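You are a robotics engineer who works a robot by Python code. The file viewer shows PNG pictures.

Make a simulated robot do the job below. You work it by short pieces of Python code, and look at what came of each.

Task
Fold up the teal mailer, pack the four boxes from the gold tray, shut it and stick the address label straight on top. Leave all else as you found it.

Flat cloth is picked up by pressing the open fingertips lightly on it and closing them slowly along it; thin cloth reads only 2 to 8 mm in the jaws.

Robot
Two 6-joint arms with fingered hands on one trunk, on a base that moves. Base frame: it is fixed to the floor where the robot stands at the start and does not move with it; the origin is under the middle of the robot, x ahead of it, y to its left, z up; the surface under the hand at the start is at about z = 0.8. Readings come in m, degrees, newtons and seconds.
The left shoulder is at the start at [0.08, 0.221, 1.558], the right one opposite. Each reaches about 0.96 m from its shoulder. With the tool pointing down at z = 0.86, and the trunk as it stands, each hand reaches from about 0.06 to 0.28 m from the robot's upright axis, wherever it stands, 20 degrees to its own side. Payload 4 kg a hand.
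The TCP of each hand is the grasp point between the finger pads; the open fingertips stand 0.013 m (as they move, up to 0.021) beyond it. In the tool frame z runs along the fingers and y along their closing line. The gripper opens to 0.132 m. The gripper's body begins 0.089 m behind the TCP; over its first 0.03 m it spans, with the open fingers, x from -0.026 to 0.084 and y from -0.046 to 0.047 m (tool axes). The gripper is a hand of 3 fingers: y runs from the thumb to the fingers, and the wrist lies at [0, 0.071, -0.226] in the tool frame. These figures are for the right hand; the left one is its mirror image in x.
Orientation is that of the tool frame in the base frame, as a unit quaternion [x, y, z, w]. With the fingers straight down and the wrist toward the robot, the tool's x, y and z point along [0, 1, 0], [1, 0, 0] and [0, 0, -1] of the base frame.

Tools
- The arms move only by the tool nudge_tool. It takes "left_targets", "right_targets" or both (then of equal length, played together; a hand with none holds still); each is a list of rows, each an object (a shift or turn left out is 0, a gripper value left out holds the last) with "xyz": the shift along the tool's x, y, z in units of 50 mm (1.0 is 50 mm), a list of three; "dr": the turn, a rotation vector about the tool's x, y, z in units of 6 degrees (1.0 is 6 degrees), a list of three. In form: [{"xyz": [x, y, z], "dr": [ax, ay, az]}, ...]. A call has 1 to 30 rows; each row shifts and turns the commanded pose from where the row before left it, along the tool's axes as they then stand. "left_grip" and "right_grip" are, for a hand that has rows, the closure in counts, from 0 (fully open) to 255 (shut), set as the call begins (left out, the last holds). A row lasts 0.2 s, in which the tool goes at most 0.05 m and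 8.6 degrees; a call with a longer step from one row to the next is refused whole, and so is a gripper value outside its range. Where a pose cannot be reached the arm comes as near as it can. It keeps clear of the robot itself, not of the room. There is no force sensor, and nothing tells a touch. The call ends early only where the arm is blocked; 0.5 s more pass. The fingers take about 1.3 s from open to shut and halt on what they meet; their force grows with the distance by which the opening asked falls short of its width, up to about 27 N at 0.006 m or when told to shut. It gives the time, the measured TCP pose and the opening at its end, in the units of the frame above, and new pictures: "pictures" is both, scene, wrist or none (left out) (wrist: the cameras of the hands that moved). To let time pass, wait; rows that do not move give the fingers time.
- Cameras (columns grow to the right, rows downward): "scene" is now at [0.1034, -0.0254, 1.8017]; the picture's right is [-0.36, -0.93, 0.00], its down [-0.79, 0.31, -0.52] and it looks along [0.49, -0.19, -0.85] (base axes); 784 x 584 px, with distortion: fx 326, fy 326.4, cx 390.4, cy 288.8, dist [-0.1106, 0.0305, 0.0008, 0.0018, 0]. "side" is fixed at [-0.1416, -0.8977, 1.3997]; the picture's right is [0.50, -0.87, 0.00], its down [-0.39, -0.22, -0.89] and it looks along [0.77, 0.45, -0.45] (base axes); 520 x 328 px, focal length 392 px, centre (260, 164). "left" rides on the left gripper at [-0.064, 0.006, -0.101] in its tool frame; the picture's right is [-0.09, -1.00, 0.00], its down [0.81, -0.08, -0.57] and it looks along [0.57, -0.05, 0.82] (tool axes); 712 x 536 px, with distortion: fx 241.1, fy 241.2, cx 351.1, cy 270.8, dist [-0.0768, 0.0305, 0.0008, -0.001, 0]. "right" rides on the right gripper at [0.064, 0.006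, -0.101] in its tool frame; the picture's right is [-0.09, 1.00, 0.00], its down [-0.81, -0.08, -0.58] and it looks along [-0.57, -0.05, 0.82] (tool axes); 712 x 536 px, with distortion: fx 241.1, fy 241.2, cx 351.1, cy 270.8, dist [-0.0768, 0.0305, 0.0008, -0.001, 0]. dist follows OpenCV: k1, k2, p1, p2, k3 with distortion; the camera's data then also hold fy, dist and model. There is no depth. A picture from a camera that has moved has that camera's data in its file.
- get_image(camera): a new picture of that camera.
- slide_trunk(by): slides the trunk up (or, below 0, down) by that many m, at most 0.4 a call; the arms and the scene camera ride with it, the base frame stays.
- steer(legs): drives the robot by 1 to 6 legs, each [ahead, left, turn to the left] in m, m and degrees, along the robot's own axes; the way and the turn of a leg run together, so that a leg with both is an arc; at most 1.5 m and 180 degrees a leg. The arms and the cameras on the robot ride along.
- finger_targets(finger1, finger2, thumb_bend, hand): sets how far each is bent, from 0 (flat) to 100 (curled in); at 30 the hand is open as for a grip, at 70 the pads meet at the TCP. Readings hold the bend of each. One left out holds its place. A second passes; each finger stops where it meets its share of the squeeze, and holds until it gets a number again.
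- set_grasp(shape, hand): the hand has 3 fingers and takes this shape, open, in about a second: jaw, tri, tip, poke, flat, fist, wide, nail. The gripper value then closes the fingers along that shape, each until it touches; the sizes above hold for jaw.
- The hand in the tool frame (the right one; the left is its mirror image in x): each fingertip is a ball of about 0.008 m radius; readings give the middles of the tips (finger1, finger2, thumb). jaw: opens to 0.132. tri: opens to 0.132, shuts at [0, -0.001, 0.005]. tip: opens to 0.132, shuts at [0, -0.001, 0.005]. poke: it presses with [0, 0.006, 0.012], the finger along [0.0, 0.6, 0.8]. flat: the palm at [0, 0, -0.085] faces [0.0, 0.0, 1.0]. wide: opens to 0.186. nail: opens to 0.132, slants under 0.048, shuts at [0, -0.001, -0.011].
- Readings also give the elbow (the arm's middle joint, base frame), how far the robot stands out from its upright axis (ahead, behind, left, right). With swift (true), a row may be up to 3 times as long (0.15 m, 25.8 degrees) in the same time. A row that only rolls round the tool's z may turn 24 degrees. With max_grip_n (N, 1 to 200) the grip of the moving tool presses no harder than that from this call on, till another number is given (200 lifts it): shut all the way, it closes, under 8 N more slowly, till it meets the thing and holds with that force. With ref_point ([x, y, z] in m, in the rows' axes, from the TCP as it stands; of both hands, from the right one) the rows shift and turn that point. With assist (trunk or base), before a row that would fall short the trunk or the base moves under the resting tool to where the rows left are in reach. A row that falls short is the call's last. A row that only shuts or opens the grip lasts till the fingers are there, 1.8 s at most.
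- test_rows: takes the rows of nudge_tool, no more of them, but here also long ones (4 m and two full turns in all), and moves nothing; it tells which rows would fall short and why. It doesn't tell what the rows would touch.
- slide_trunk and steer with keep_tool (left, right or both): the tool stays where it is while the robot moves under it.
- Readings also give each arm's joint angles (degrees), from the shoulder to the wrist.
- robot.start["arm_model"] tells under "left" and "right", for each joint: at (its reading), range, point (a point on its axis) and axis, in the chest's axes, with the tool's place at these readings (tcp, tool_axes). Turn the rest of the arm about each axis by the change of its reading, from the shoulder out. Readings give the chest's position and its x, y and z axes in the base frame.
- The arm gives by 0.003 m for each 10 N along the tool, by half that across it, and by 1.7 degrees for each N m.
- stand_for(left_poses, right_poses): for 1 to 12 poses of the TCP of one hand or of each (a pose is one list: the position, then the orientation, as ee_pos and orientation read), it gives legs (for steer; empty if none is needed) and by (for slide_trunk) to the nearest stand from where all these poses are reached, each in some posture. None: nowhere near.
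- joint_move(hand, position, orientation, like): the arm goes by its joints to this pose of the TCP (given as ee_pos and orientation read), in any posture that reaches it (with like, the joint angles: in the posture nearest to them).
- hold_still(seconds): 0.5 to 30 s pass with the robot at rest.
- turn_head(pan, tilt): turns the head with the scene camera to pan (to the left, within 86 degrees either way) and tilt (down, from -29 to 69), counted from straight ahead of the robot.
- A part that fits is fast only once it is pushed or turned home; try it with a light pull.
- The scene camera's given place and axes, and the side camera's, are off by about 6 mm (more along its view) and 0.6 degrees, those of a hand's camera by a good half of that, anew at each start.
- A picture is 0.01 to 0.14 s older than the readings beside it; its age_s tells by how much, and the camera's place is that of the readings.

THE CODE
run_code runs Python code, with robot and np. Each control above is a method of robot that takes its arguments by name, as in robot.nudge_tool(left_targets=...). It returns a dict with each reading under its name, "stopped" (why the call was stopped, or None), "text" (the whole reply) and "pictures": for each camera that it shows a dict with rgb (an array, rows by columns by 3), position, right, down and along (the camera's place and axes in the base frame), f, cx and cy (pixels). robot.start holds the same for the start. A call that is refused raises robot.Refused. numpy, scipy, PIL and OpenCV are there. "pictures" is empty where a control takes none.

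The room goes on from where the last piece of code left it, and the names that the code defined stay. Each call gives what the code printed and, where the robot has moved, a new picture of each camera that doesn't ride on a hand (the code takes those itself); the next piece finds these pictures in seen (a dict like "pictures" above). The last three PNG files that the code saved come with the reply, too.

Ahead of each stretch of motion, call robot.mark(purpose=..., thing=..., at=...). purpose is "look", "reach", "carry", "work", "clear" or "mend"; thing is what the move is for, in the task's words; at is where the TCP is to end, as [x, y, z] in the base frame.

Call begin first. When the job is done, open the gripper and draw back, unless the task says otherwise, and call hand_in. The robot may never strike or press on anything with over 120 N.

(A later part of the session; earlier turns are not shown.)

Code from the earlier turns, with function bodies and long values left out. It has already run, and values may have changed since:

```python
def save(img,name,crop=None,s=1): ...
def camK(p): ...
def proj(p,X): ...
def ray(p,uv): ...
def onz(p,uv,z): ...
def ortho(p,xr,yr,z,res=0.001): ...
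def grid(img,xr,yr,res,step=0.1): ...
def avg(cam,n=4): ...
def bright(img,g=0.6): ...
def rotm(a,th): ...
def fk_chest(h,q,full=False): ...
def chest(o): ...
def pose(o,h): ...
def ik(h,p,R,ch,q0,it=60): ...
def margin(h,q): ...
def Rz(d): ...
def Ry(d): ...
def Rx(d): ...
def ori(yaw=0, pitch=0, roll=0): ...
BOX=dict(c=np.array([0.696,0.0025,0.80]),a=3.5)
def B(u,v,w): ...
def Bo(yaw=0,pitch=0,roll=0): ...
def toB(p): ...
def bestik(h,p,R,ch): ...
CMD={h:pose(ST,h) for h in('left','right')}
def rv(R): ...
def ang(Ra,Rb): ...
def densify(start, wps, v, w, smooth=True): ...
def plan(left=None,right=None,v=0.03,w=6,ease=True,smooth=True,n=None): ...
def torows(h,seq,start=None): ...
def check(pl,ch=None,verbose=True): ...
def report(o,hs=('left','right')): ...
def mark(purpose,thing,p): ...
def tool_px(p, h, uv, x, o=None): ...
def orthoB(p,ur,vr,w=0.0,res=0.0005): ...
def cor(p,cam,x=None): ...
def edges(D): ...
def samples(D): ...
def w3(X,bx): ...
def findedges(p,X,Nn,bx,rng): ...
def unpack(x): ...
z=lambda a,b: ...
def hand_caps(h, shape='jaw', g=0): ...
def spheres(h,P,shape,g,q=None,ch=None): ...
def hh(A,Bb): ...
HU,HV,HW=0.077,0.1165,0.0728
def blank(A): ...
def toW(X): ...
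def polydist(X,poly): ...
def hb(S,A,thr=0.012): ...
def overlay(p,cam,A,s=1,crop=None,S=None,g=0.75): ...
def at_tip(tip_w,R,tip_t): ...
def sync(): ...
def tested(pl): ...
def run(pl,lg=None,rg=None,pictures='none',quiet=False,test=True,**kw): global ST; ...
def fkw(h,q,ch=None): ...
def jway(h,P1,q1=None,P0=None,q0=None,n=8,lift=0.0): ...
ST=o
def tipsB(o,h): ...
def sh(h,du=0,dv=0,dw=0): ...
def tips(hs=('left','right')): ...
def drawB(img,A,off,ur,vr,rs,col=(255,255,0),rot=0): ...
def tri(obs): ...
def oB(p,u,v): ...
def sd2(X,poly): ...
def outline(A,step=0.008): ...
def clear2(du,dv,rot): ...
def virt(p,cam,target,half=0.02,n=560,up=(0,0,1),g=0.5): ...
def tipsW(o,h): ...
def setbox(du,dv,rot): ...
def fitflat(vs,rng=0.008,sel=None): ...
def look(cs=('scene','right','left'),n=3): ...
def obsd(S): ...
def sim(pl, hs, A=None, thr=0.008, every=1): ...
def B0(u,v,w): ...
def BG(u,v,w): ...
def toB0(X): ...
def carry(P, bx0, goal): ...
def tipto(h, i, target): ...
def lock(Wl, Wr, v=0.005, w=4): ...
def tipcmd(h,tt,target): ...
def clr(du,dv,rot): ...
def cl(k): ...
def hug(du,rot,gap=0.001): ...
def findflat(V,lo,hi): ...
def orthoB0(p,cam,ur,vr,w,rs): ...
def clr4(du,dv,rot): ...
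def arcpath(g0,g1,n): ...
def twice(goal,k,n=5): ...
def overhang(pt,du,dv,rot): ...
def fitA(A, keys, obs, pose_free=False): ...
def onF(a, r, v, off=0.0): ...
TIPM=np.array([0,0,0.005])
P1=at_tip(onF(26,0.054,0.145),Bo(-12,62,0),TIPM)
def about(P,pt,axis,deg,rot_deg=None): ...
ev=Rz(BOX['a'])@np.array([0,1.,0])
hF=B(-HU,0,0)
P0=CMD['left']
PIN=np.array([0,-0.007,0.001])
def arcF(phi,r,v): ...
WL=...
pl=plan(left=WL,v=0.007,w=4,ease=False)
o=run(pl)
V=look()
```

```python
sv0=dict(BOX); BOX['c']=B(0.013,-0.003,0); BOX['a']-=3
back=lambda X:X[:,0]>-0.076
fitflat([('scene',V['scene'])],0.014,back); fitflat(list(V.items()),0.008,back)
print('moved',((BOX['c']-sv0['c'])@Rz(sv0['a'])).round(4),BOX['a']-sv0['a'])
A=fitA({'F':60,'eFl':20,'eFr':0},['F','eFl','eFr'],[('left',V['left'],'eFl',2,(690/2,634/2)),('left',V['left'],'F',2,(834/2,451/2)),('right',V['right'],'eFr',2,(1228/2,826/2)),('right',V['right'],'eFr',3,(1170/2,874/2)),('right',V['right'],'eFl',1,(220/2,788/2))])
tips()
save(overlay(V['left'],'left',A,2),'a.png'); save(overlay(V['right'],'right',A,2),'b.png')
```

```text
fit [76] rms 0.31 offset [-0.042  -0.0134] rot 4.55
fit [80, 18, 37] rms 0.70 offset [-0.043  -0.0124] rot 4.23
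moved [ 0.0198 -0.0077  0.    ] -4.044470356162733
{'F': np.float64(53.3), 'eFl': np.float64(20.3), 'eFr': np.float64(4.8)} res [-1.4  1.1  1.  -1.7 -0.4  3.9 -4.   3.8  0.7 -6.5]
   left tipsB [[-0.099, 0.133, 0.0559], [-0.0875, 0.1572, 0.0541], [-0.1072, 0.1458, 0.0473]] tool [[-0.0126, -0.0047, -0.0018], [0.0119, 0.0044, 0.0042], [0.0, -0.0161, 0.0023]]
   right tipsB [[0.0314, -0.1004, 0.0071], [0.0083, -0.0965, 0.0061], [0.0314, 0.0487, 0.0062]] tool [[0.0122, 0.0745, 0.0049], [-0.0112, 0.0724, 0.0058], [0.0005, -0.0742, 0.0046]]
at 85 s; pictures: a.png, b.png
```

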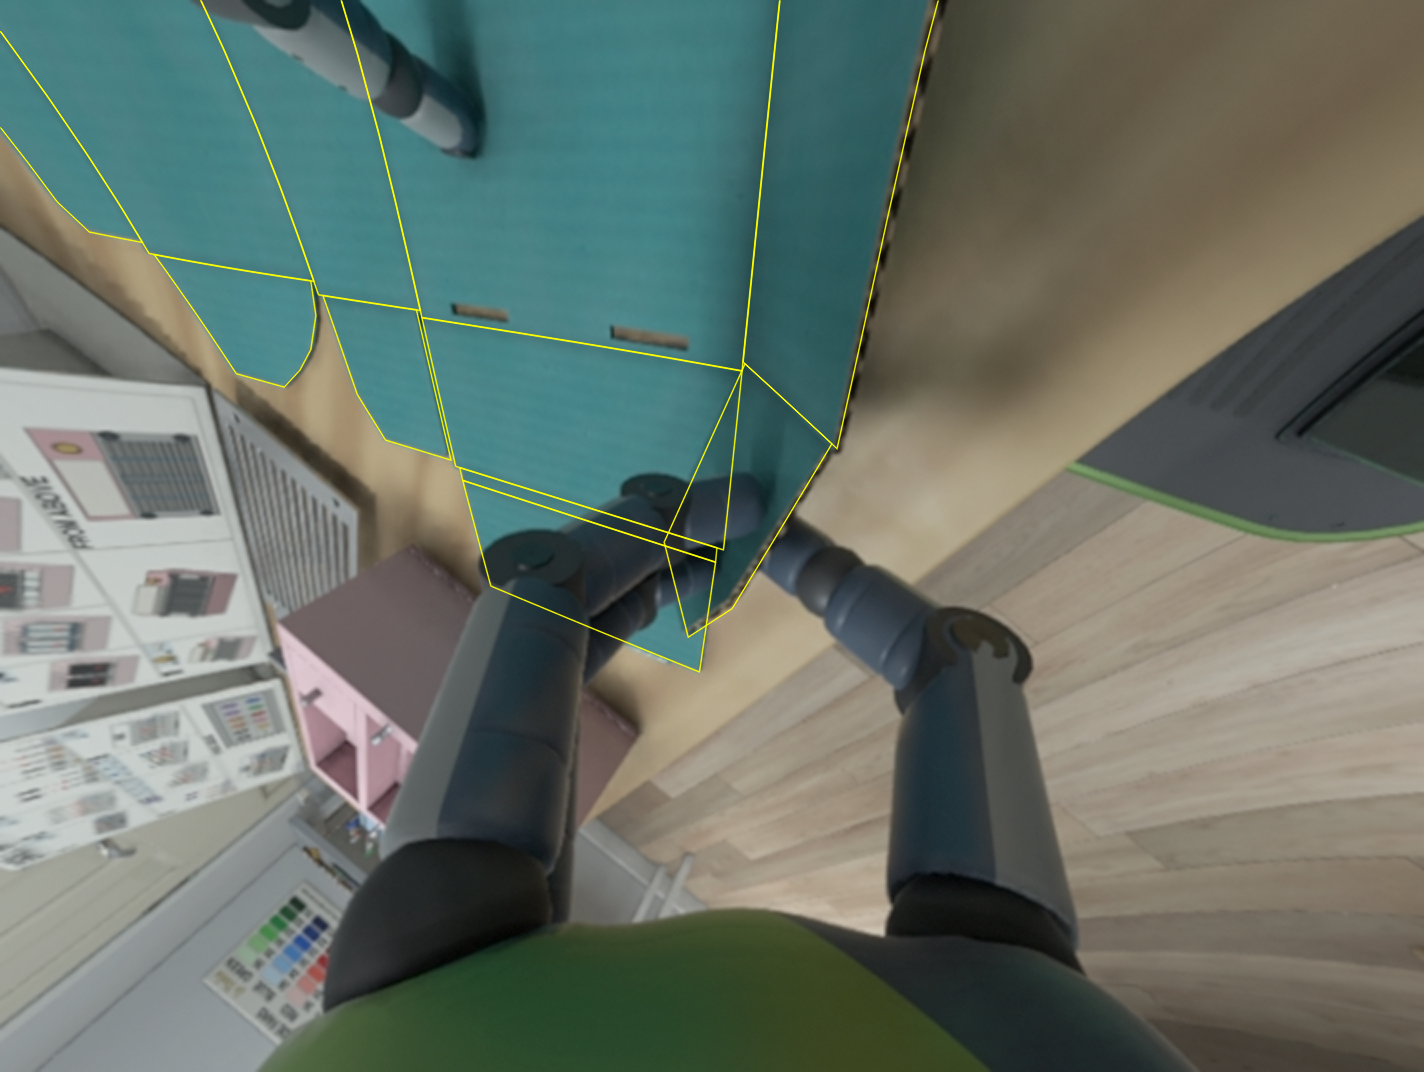

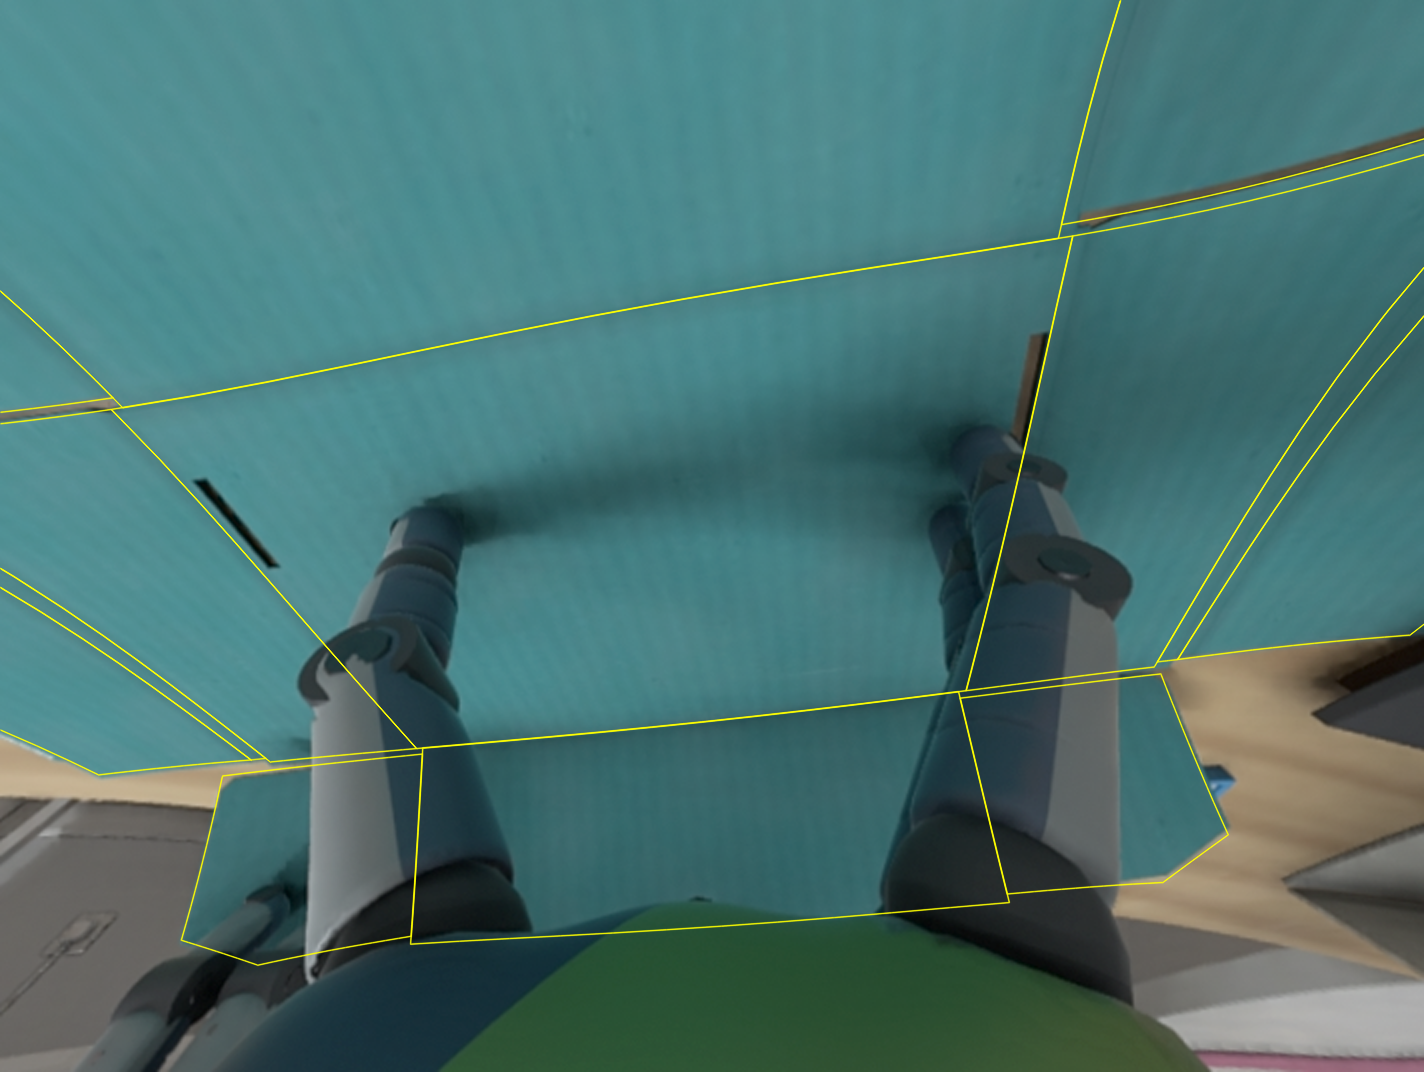

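```python
P1=at_tip(arcF(27,0.06,0.146),Bo(-2,40,0),np.array([0,-0.034,0.004]))
pl=plan(left=[P1],v=0.01,w=4,ease=False); check(pl)
mark('reach','middle of the front wall of the teal mailer',onF(40,0.06,0.05))
o=run(pl,lg=160); tips(['left'])
V=look()
save(overlay(V['left'],'left',A,2),'a.png'); save(overlay(V['right'],'right',A,2),'b.png')
```

```text
left rows 4 min margin 17 max err 0.0000 max joint step 5 end q [-32. -23.   0. 107.   0. -83.  38.]
left box [-0.105   0.1415  0.0526] err mm [ 2.  -3.7  1.4] deg 0.2 w 0.0566 bend [56.0, 55.0, 50.0]
   left tipsB [[-0.0782, 0.1288, 0.0693], [-0.0759, 0.1525, 0.0698], [-0.1338, 0.1427, 0.0239]] tool [[-0.0117, 0.0316, 0.0047], [0.0121, 0.033, 0.0052], [0.0002, -0.0405, 0.0034]]
at 87 s; pictures: scene, side, a.png, b.png
```

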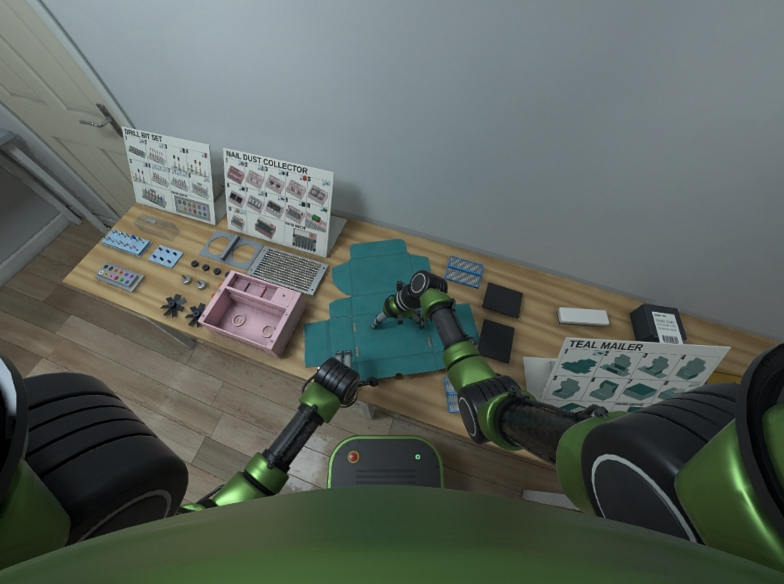

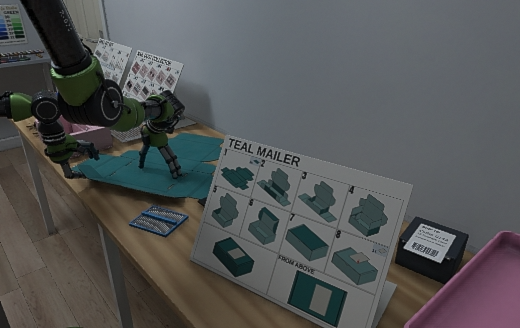

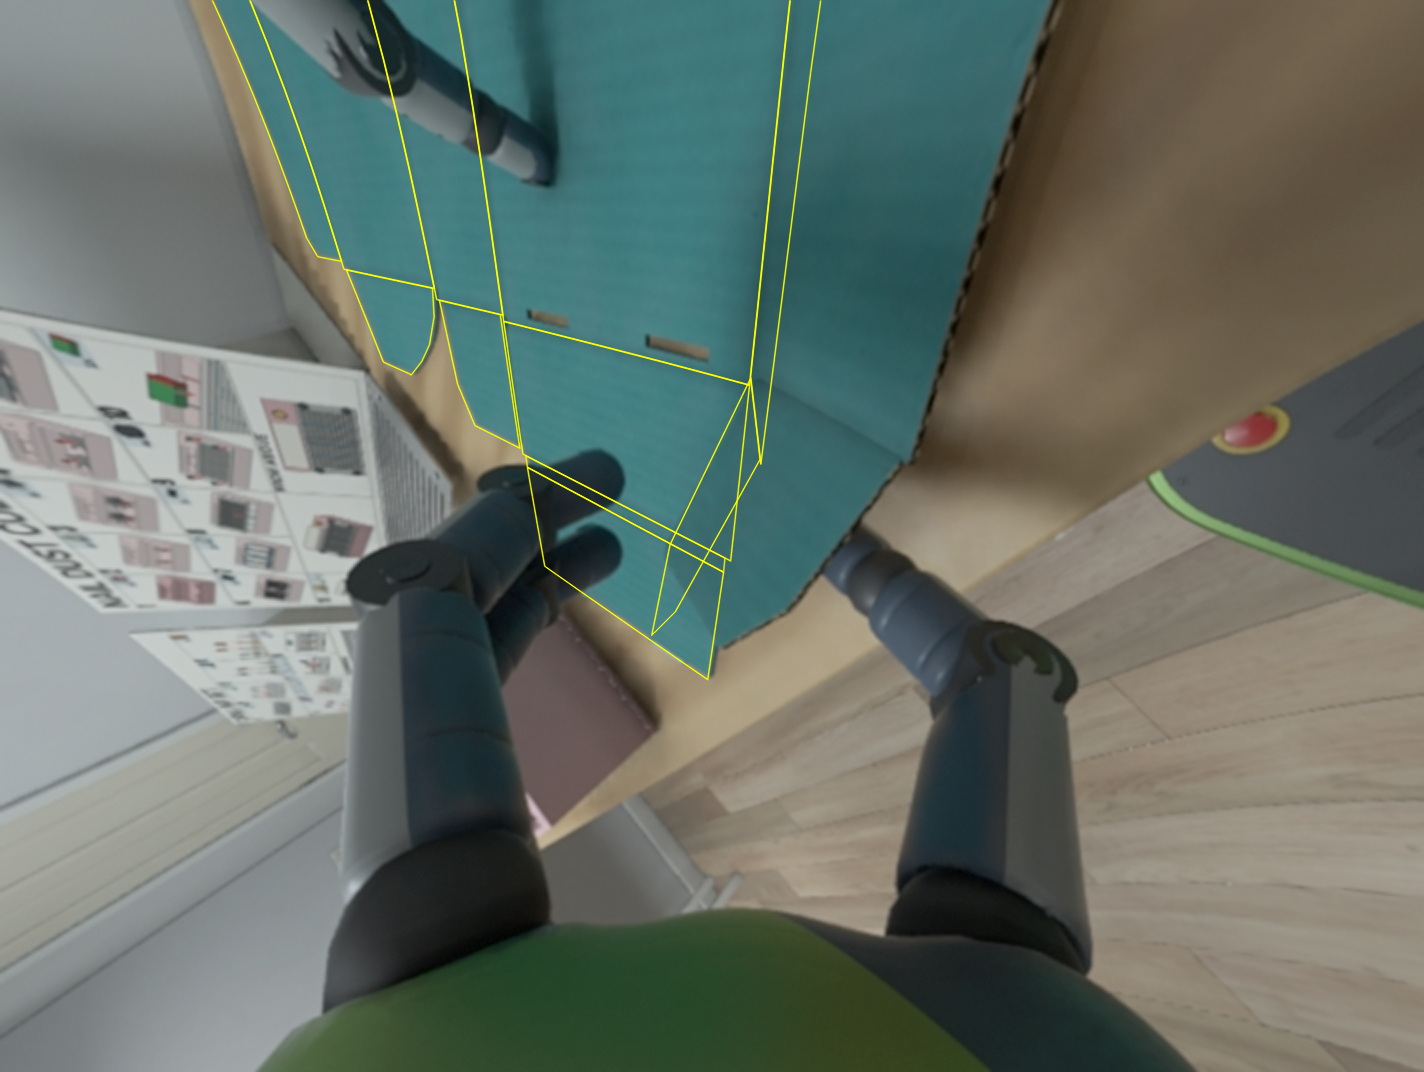

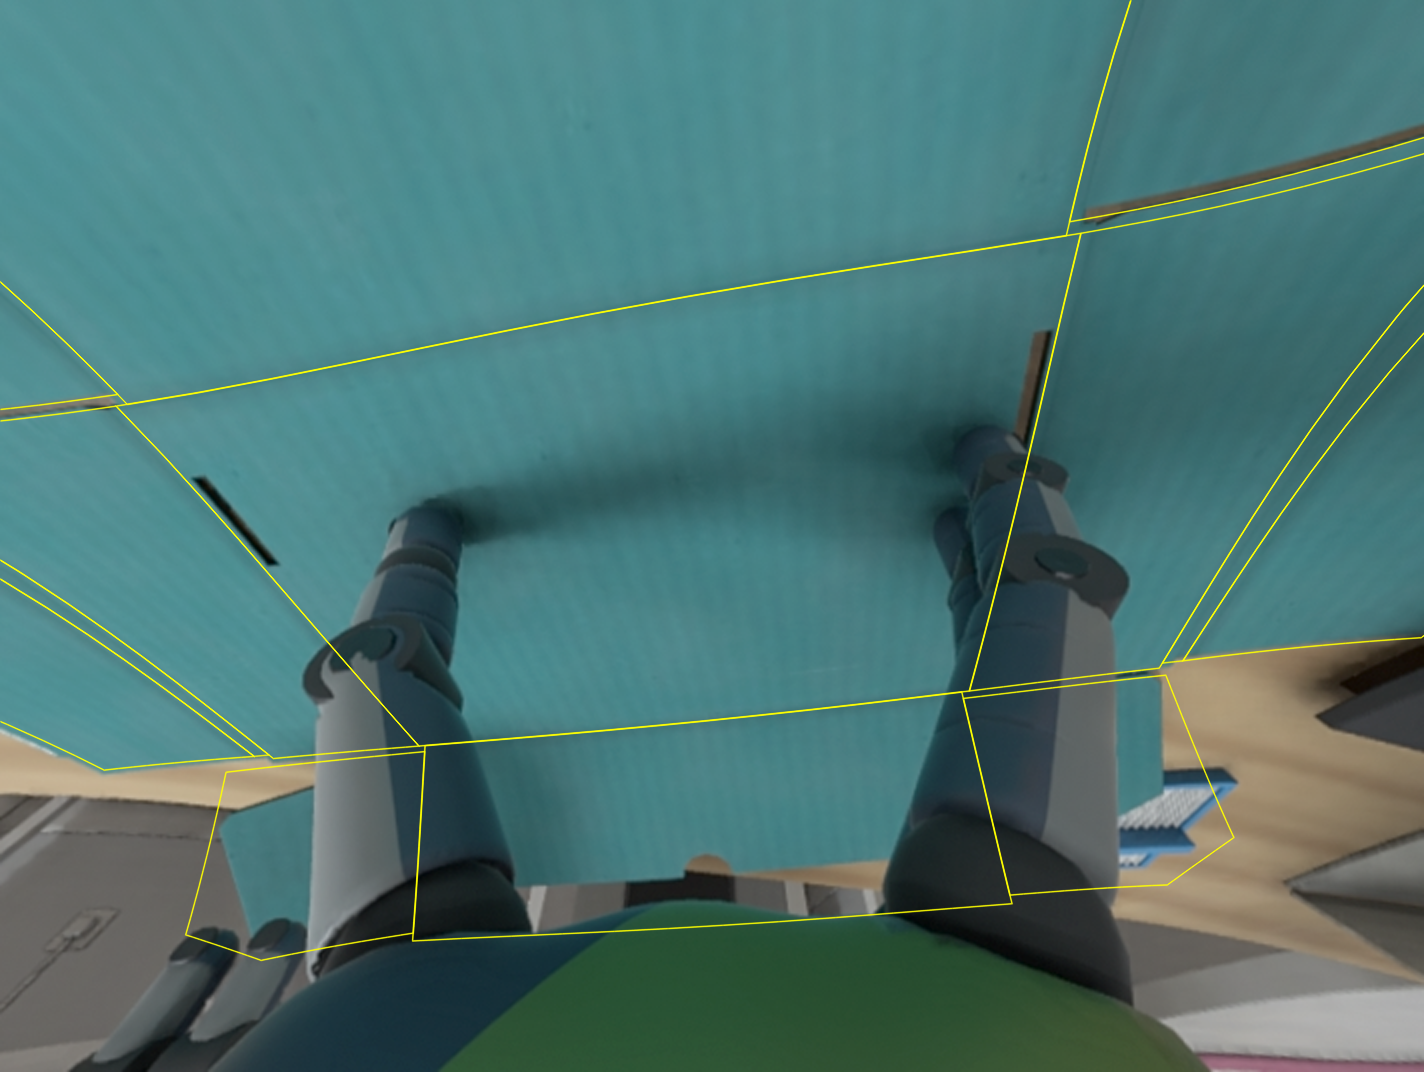

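```python
A=fitA({'F':25,'eFl':25,'eFr':0},['F','eFl','eFr'],[('left',V['left'],'eFl',2,(722/2,648/2)),('left',V['left'],'eFl',3,(787/2,610/2)),('left',V['left'],'F',2,(908/2,461/2)),('right',V['right'],'eFr',2,(1164/2,786/2)),('right',V['right'],'eFl',1,(220/2,825/2))])
S=spheres('left',pose(ST,'left'),'jaw',140); print(hb(S,A))
th=tipsB(ST,'left')[2]; print(polydist(th[None],blank(A)['eFl']))
save(overlay(V['left'],'left',A,5,(330,170,560,370)),'a.png')
```

```text
{'F': np.float64(24.4), 'eFl': np.float64(27.9), 'eFr': np.float64(2.8)} res [-1.2  2.8  0.1  4.4  1.9 -0.6 -5.3  6.  -3.  -3.1]
{'eFl': (-2, 'th1'), 'table': (11, 'th2')}
[0.01515197]
at 87 s; pictures: a.png
```

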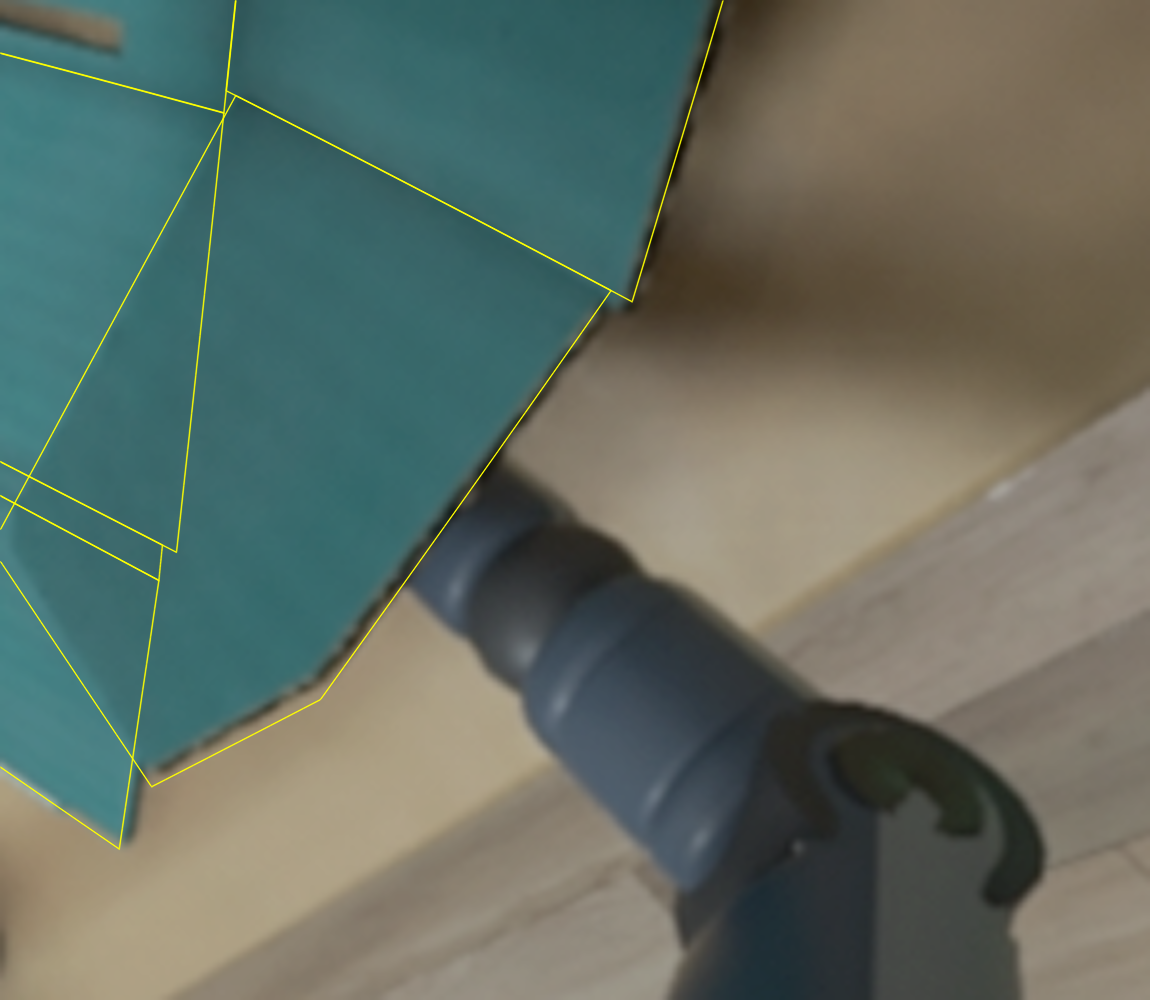

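```python
TH_L=np.array([0,-0.039,0.004])
P1=at_tip(B(-0.137,0.143,0.0085),Bo(-8,60,0),TH_L)
pl=plan(left=[P1],v=0.01,w=5,ease=False); check(pl)
o=run(pl); tips(['left'])
V=look()
save(overlay(V['left'],'left',A,2),'a.png')
```

```text
left rows 5 min margin 36 max err 0.0000 max joint step 6 end q [-47. -30.   0. 102. -17. -59.  54.]
left box [-0.1199  0.139   0.0443] err mm [ 1.2 -1.7 -0. ] deg 0.4 w 0.0495 bend [55.0, 55.0, 55.0]
   left tipsB [[-0.1019, 0.1248, 0.0693], [-0.0974, 0.1482, 0.0702], [-0.1334, 0.141, 0.0141]] tool [[-0.0117, 0.0316, 0.0047], [0.0121, 0.033, 0.0052], [0.0002, -0.0329, 0.0033]]
at 90 s; pictures: scene, side, a.png
```

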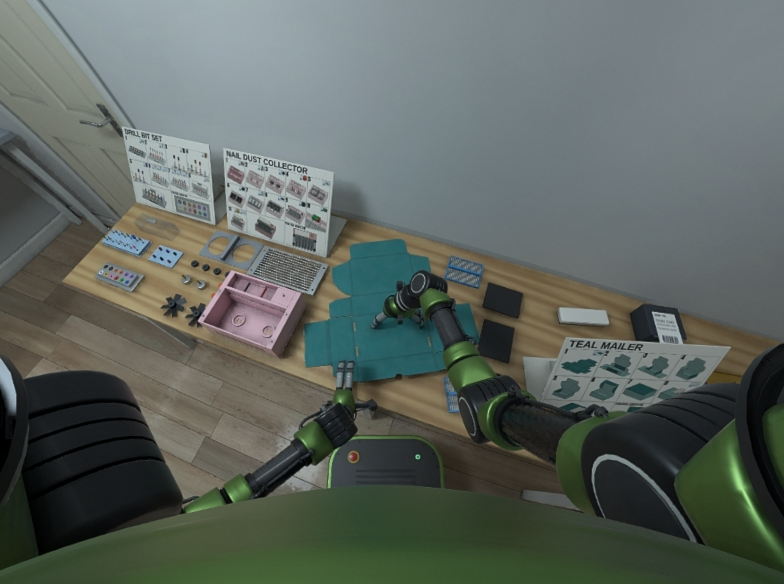

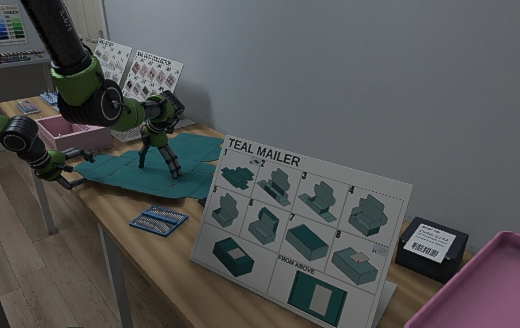

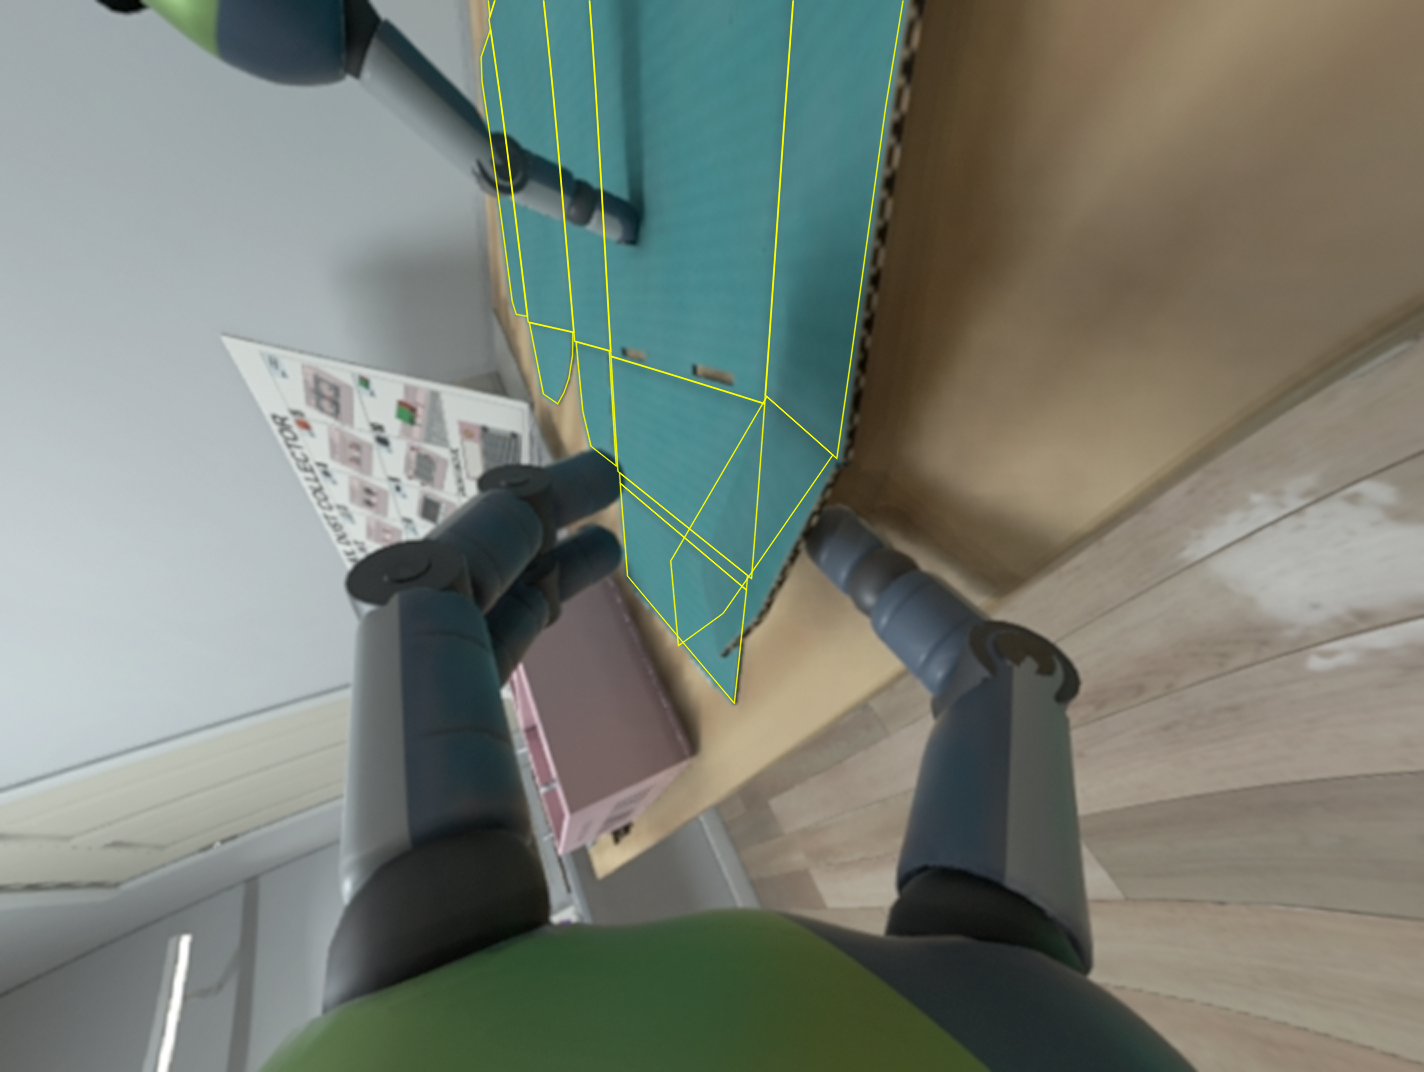

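```python
A=fitA({'F':22,'eFl':16},['F','eFl'],[('left',V['left'],'eFl',2,(722/2,655/2)),('left',V['left'],'F',2,(843/2,461/2))])
TH_L=np.array([0,-0.0329,0.0033])
def thumbF(a,r,v): return onF(a,r,v,-0.0085)
WL=[at_tip(B(-0.134,0.115,0.009),Bo(-8,58,0),TH_L),at_tip(thumbF(24,0.058,0.075),Bo(-10,55,0),TH_L)]
ANG=[22,24]
for a,r_,pt in((45,0.06,45),(70,0.061,34),(95,0.062,28),(120,0.062,28),(140,0.062,30)):
    WL.append(at_tip(thumbF(a,r_,0.075),Bo(-10,pt,0),TH_L)); ANG.append(a)
for P_,a in zip(WL,ANG):
    q,e=ik('left',*P_,chest(ST),ST['left_joint angles']); SL=spheres('left',P_,'jaw',160,q); SR=spheres('right',CMD['right'],'jaw',0,ST['right_joint angles'])
    print(a,round(margin('left',q)),hh(SL,SR),hb(SL,{'F':a,'eFl':16}),hb(SR,{'F':a,'eFl':16},0.02))
```

```text
{'F': np.float64(23.1), 'eFl': np.float64(17.2)} res [-0.1  0.7 -0.  -1.8]
22 40 (0.1164, 'f12', 'th0') {'F': (1, 'th1'), 'eFl': (1, 'th1'), 'table': (-4, 'th2')} {'base': (-5, 'th2'), 'Sr': (10, 'f12'), 'table': (-5, 'th2')}
24 44 (0.1009, 'f12', 'th0') {'F': (-3, 'th1'), 'table': (2, 'th2')} {'base': (-5, 'th2'), 'Sr': (10, 'f12'), 'table': (-5, 'th2')}
45 34 (0.0865, 'f12', 'th0') {'F': (0, 'th1')} {'base': (-5, 'th2'), 'Sr': (10, 'f12'), 'table': (-5, 'th2')}
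70 19 (0.0622, 'f12', 'th0') {'F': (0, 'th2')} {'base': (-5, 'th2'), 'Sr': (10, 'f12'), 'table': (-5, 'th2')}
95 11 (0.0366, 'f12', 'th0') {'F': (-2, 'th2')} {'base': (-5, 'th2'), 'Sr': (10, 'f12'), 'table': (-5, 'th2')}
120 11 (0.0146, 'f12', 'th0') {'F': (-5, 'th2')} {'base': (-5, 'th2'), 'Sr': (10, 'f12'), 'table': (-5, 'th2')}
140 15 (0.0028, 'f12', 'th0') {'F': (-6, 'th2')} {'base': (-5, 'th2'), 'F': (18, 'f21'), 'Sr': (10, 'f12'), 'table': (-5, 'th2')}
at 90 s; pictures: none, as the robot has not moved
```

```python
import inspect
_hc=hand_caps
def hand_caps(h,shape='jaw',g=0):
    C=_hc(h,shape,g)
    if shape=='jaw':
        f=g/255.; dz=0.008*4*f*(1-f); out=[]
        for a,b,r,n in C:
            if n[:2] in('f1','f2','th'):
                a=a-[0,0,dz*(n[2]!='0')]; b=b-[0,0,dz]; r=r-0.0005
            out.append((a,b,r,n))
        return out
    return C
WL=[at_tip(B(-0.134,0.118,0.009),Bo(-6,58,0),TH_L),at_tip(thumbF(25,0.059,0.09),Bo(-3,55,0),TH_L)]
for a,r_,pt in((45,0.061,45),(70,0.062,34),(100,0.063,28)): WL.append(at_tip(thumbF(a,r_,0.09),Bo(3,pt,0),TH_L))
pl=plan(left=WL,v=0.009,w=4,ease=False); r1=sh('right',dw=-0.002); pl['right']=[r1]*len(pl['left'])
check(pl)
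mark('work','front wall of the teal mailer',WL[-1][0])
o=run(pl); tips()
V=look(); fitflat(list(V.items()),0.01,back)
save(overlay(V['left'],'left',{'F':100,'eFl':17},2),'a.png'); save(overlay(V['right'],'right',{'F':100,'eFl':17},2),'b.png')
```

```text
left rows 16 min margin 12 max err 0.0002 max joint step 4 end q [ -28.   -6.    0.   99.    8. -103.   40.]
right rows 16 min margin 43 max err 0.0000 max joint step 3 end q [-15.  14.   0.  62.  41. -72.  89.]
left box [-0.0494  0.0886  0.0857] err mm [-1.5 -2.8  3.6] deg 0.4 w 0.0485 bend [55.0, 55.0, 56.0]
right box [ 0.0241 -0.0227  0.0124] err mm [0.3 1.6 6.6] deg 0.8 w 0.132 bend [30.0, 30.0, 25.0]
   left tipsB [[-0.0188, 0.0785, 0.0964], [-0.0185, 0.1023, 0.0964], [-0.0759, 0.0871, 0.067]] tool [[-0.0117, 0.0316, 0.0047], [0.0121, 0.033, 0.0052], [-0.0001, -0.0322, 0.0041]]
   right tipsB [[0.0305, -0.0966, 0.0082], [0.0057, -0.0938, 0.0069], [0.03, 0.0525, 0.0086]] tool [[0.0124, 0.0731, 0.0046], [-0.0125, 0.0724, 0.0056], [-0.0004, -0.0754, 0.0034]]
fit [89, 15, 46] rms 1.13 offset [-0.0401 -0.0111] rot 3.46
at 93 s; pictures: scene, side, a.png, b.png
```

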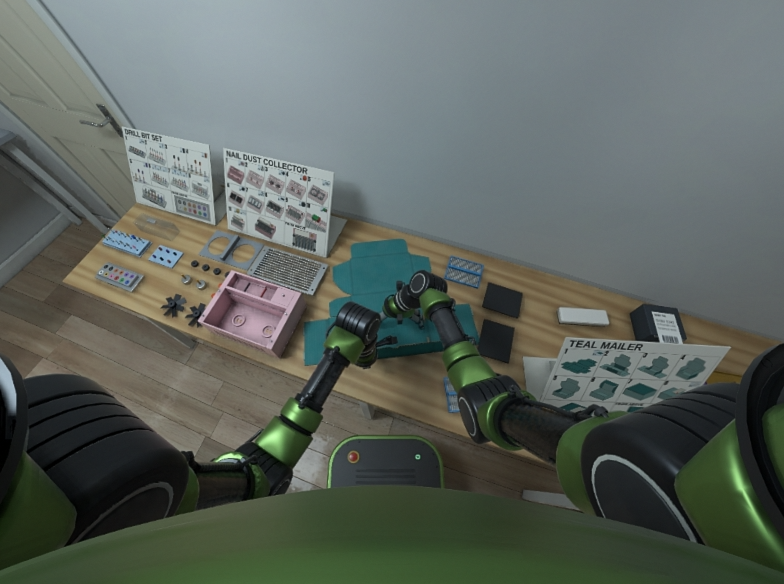

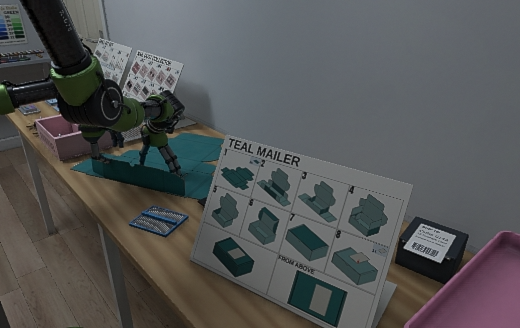

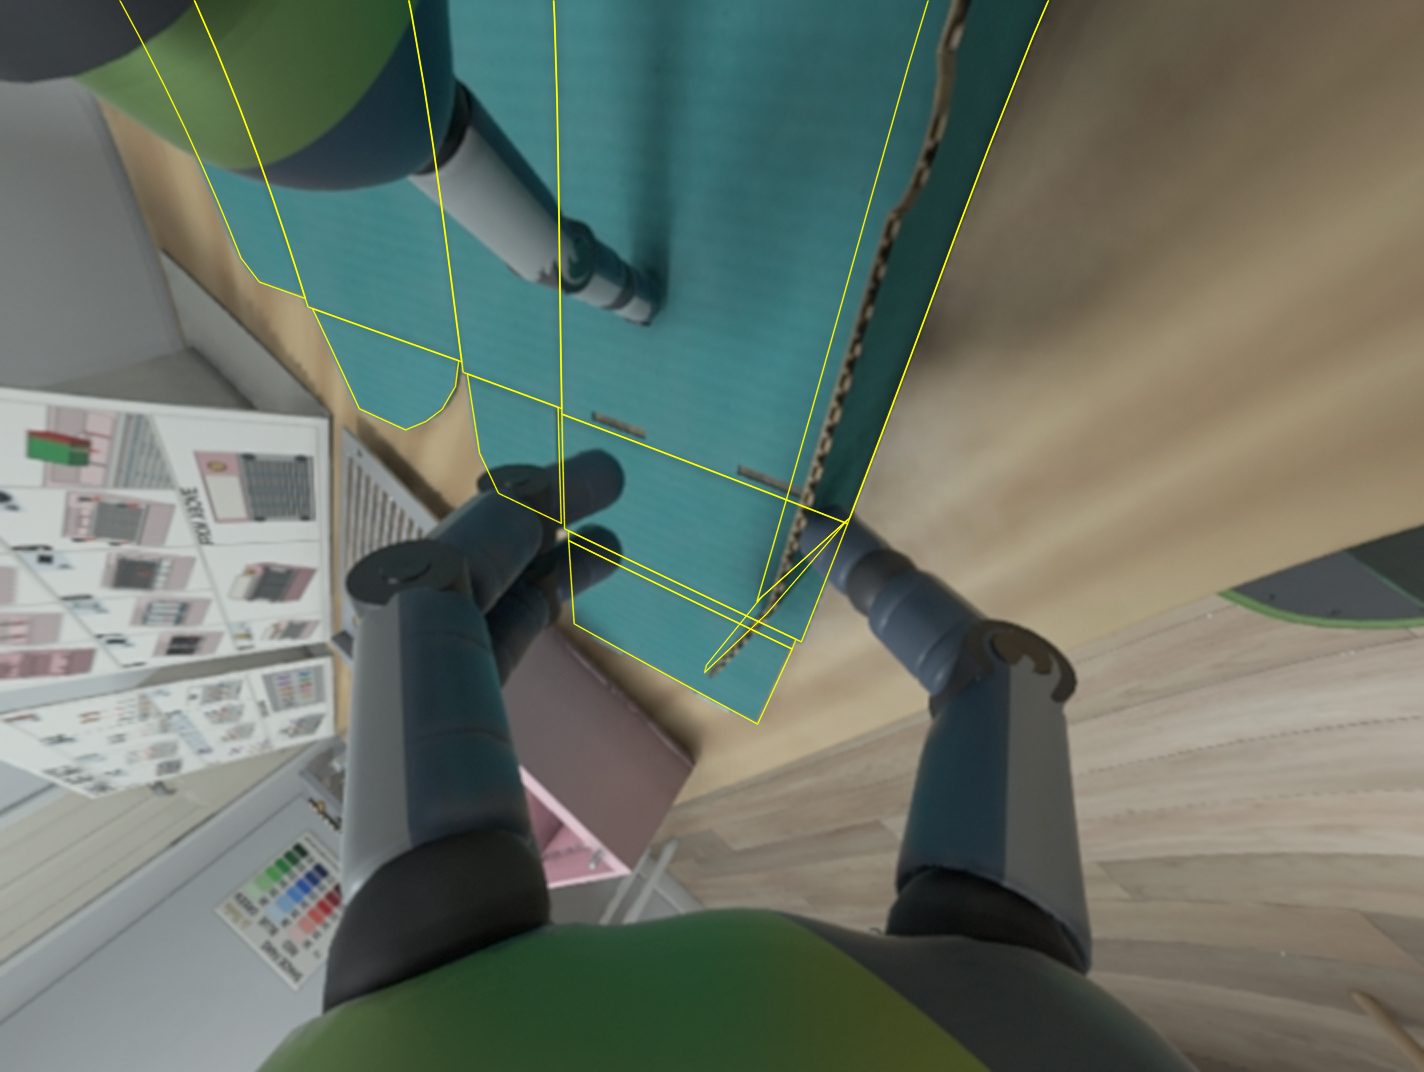

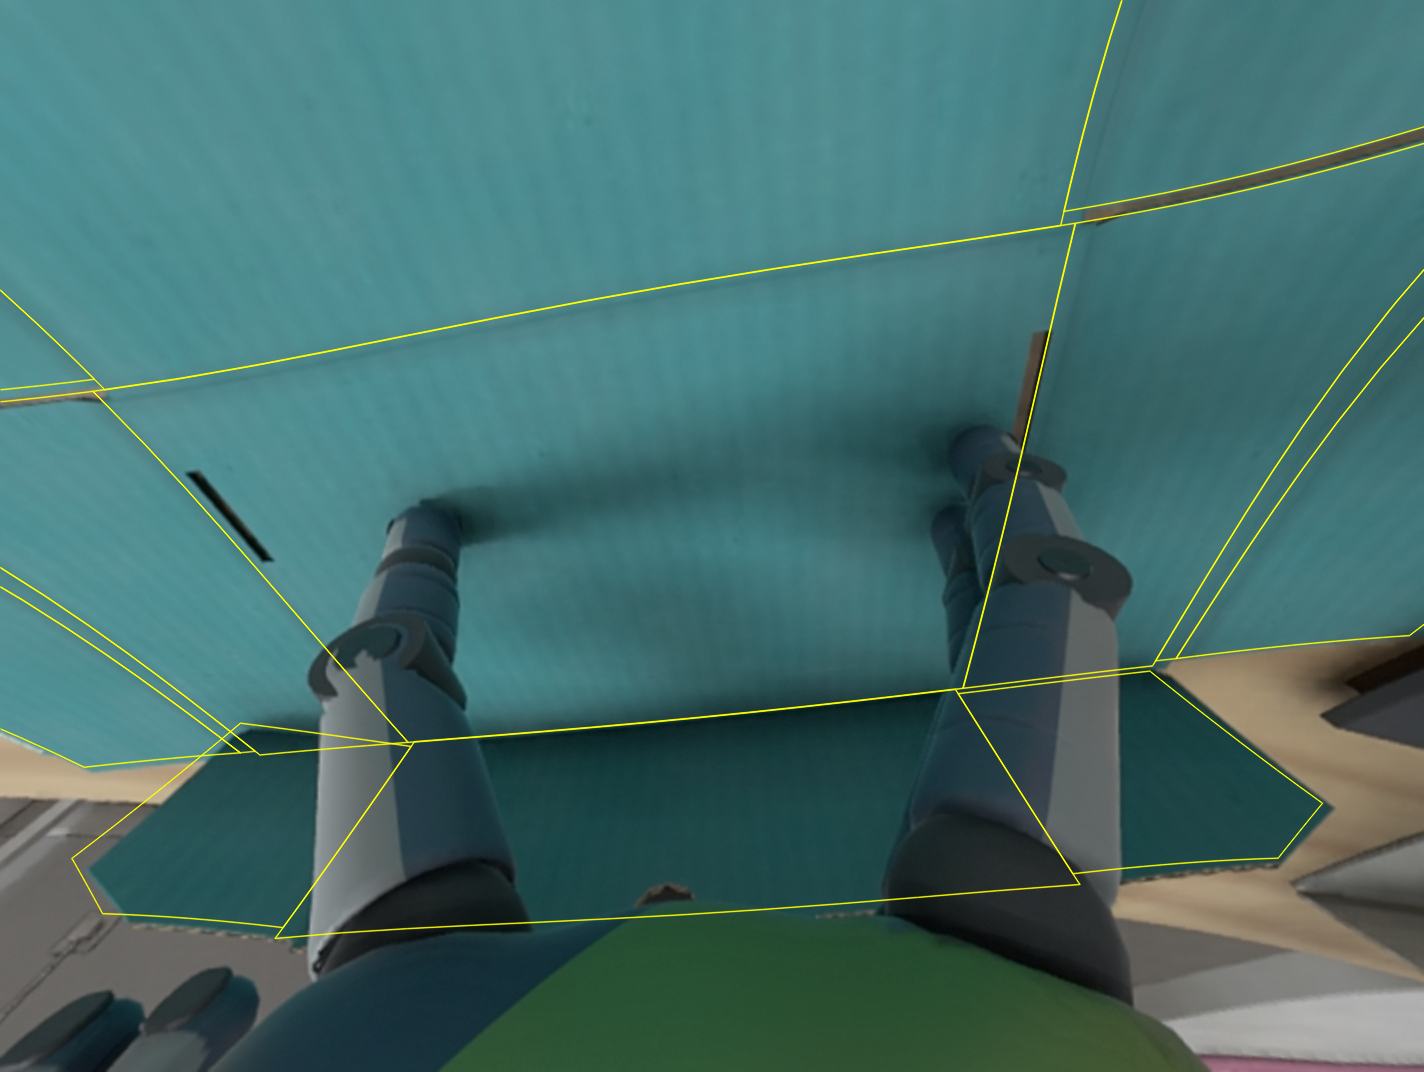

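```python
WL=[at_tip(thumbF(a,r_,0.093),Bo(4,pt,0),TH_L) for a,r_,pt in((115,0.059,28),(132,0.058,29))]
pl=plan(left=WL,v=0.008,w=4,ease=False); sim(pl,{'left':('jaw',160,160),'right':('jaw',0,0)},None)
mark('work','front wall of the teal mailer',WL[-1][0])
o=run(pl); report(o,['right']); tips()
V1=look(n=1)
WL=[at_tip(thumbF(a,r_,0.093),Bo(4,pt,0),TH_L) for a,r_,pt in((105,0.058,28),(72,0.058,30))]
o=run(plan(left=WL,v=0.014,w=4,ease=False)); tips(['left'])
V=look(); fitflat(list(V.items()),0.01,back)
save(overlay(V1['right'],'right',{'F':130,'eFl':0},2),'a.png'); save(overlay(V['left'],'left',{'F':85,'eFl':0},2),'b.png'); save(overlay(V['right'],'right',{'F':85,'eFl':0},2),'c.png')
```

```text
left rows 5 min margin 12 max err 0.0001 max joint step 2 end q [ -25.   -2.    0.   94.    7. -100.   36.]
left box [-0.0189  0.0913  0.0722] err mm [-0.8 -3.6  3.9] deg 0.6 w 0.0482 bend [55.0, 55.0, 56.0]
right box [ 0.0216 -0.024   0.0103] err mm [0.5 1.  4.5] deg 0.6 w 0.1308 bend [29.0, 30.0, 31.0]
   left tipsB [[0.0117, 0.0815, 0.0832], [0.0117, 0.1054, 0.0834], [-0.0451, 0.0896, 0.0531]] tool [[-0.0117, 0.0316, 0.0047], [0.0121, 0.033, 0.0052], [-0.0001, -0.0322, 0.0041]]
   right tipsB [[0.0284, -0.0989, 0.0063], [0.0052, -0.0971, 0.0057], [0.0264, 0.0494, 0.0069]] tool [[0.0114, 0.0743, 0.0042], [-0.0118, 0.0739, 0.0046], [0.0001, -0.0736, 0.0032]]
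left box [-0.0781  0.0921  0.0737] err mm [-0.9 -2.8  2.1] deg 0.5 w 0.0495 bend [55.0, 55.0, 55.0]
   left tipsB [[-0.0477, 0.0823, 0.0855], [-0.0477, 0.1061, 0.0857], [-0.1052, 0.0899, 0.0533]] tool [[-0.0117, 0.0316, 0.0047], [0.0121, 0.033, 0.0052], [-0.0004, -0.0337, 0.004]]
fit [56, 10, 22] rms 1.84 offset [-0.0377 -0.0124] rot 0.67
at 97 s; pictures: scene, side, a.png, b.png, c.png
```

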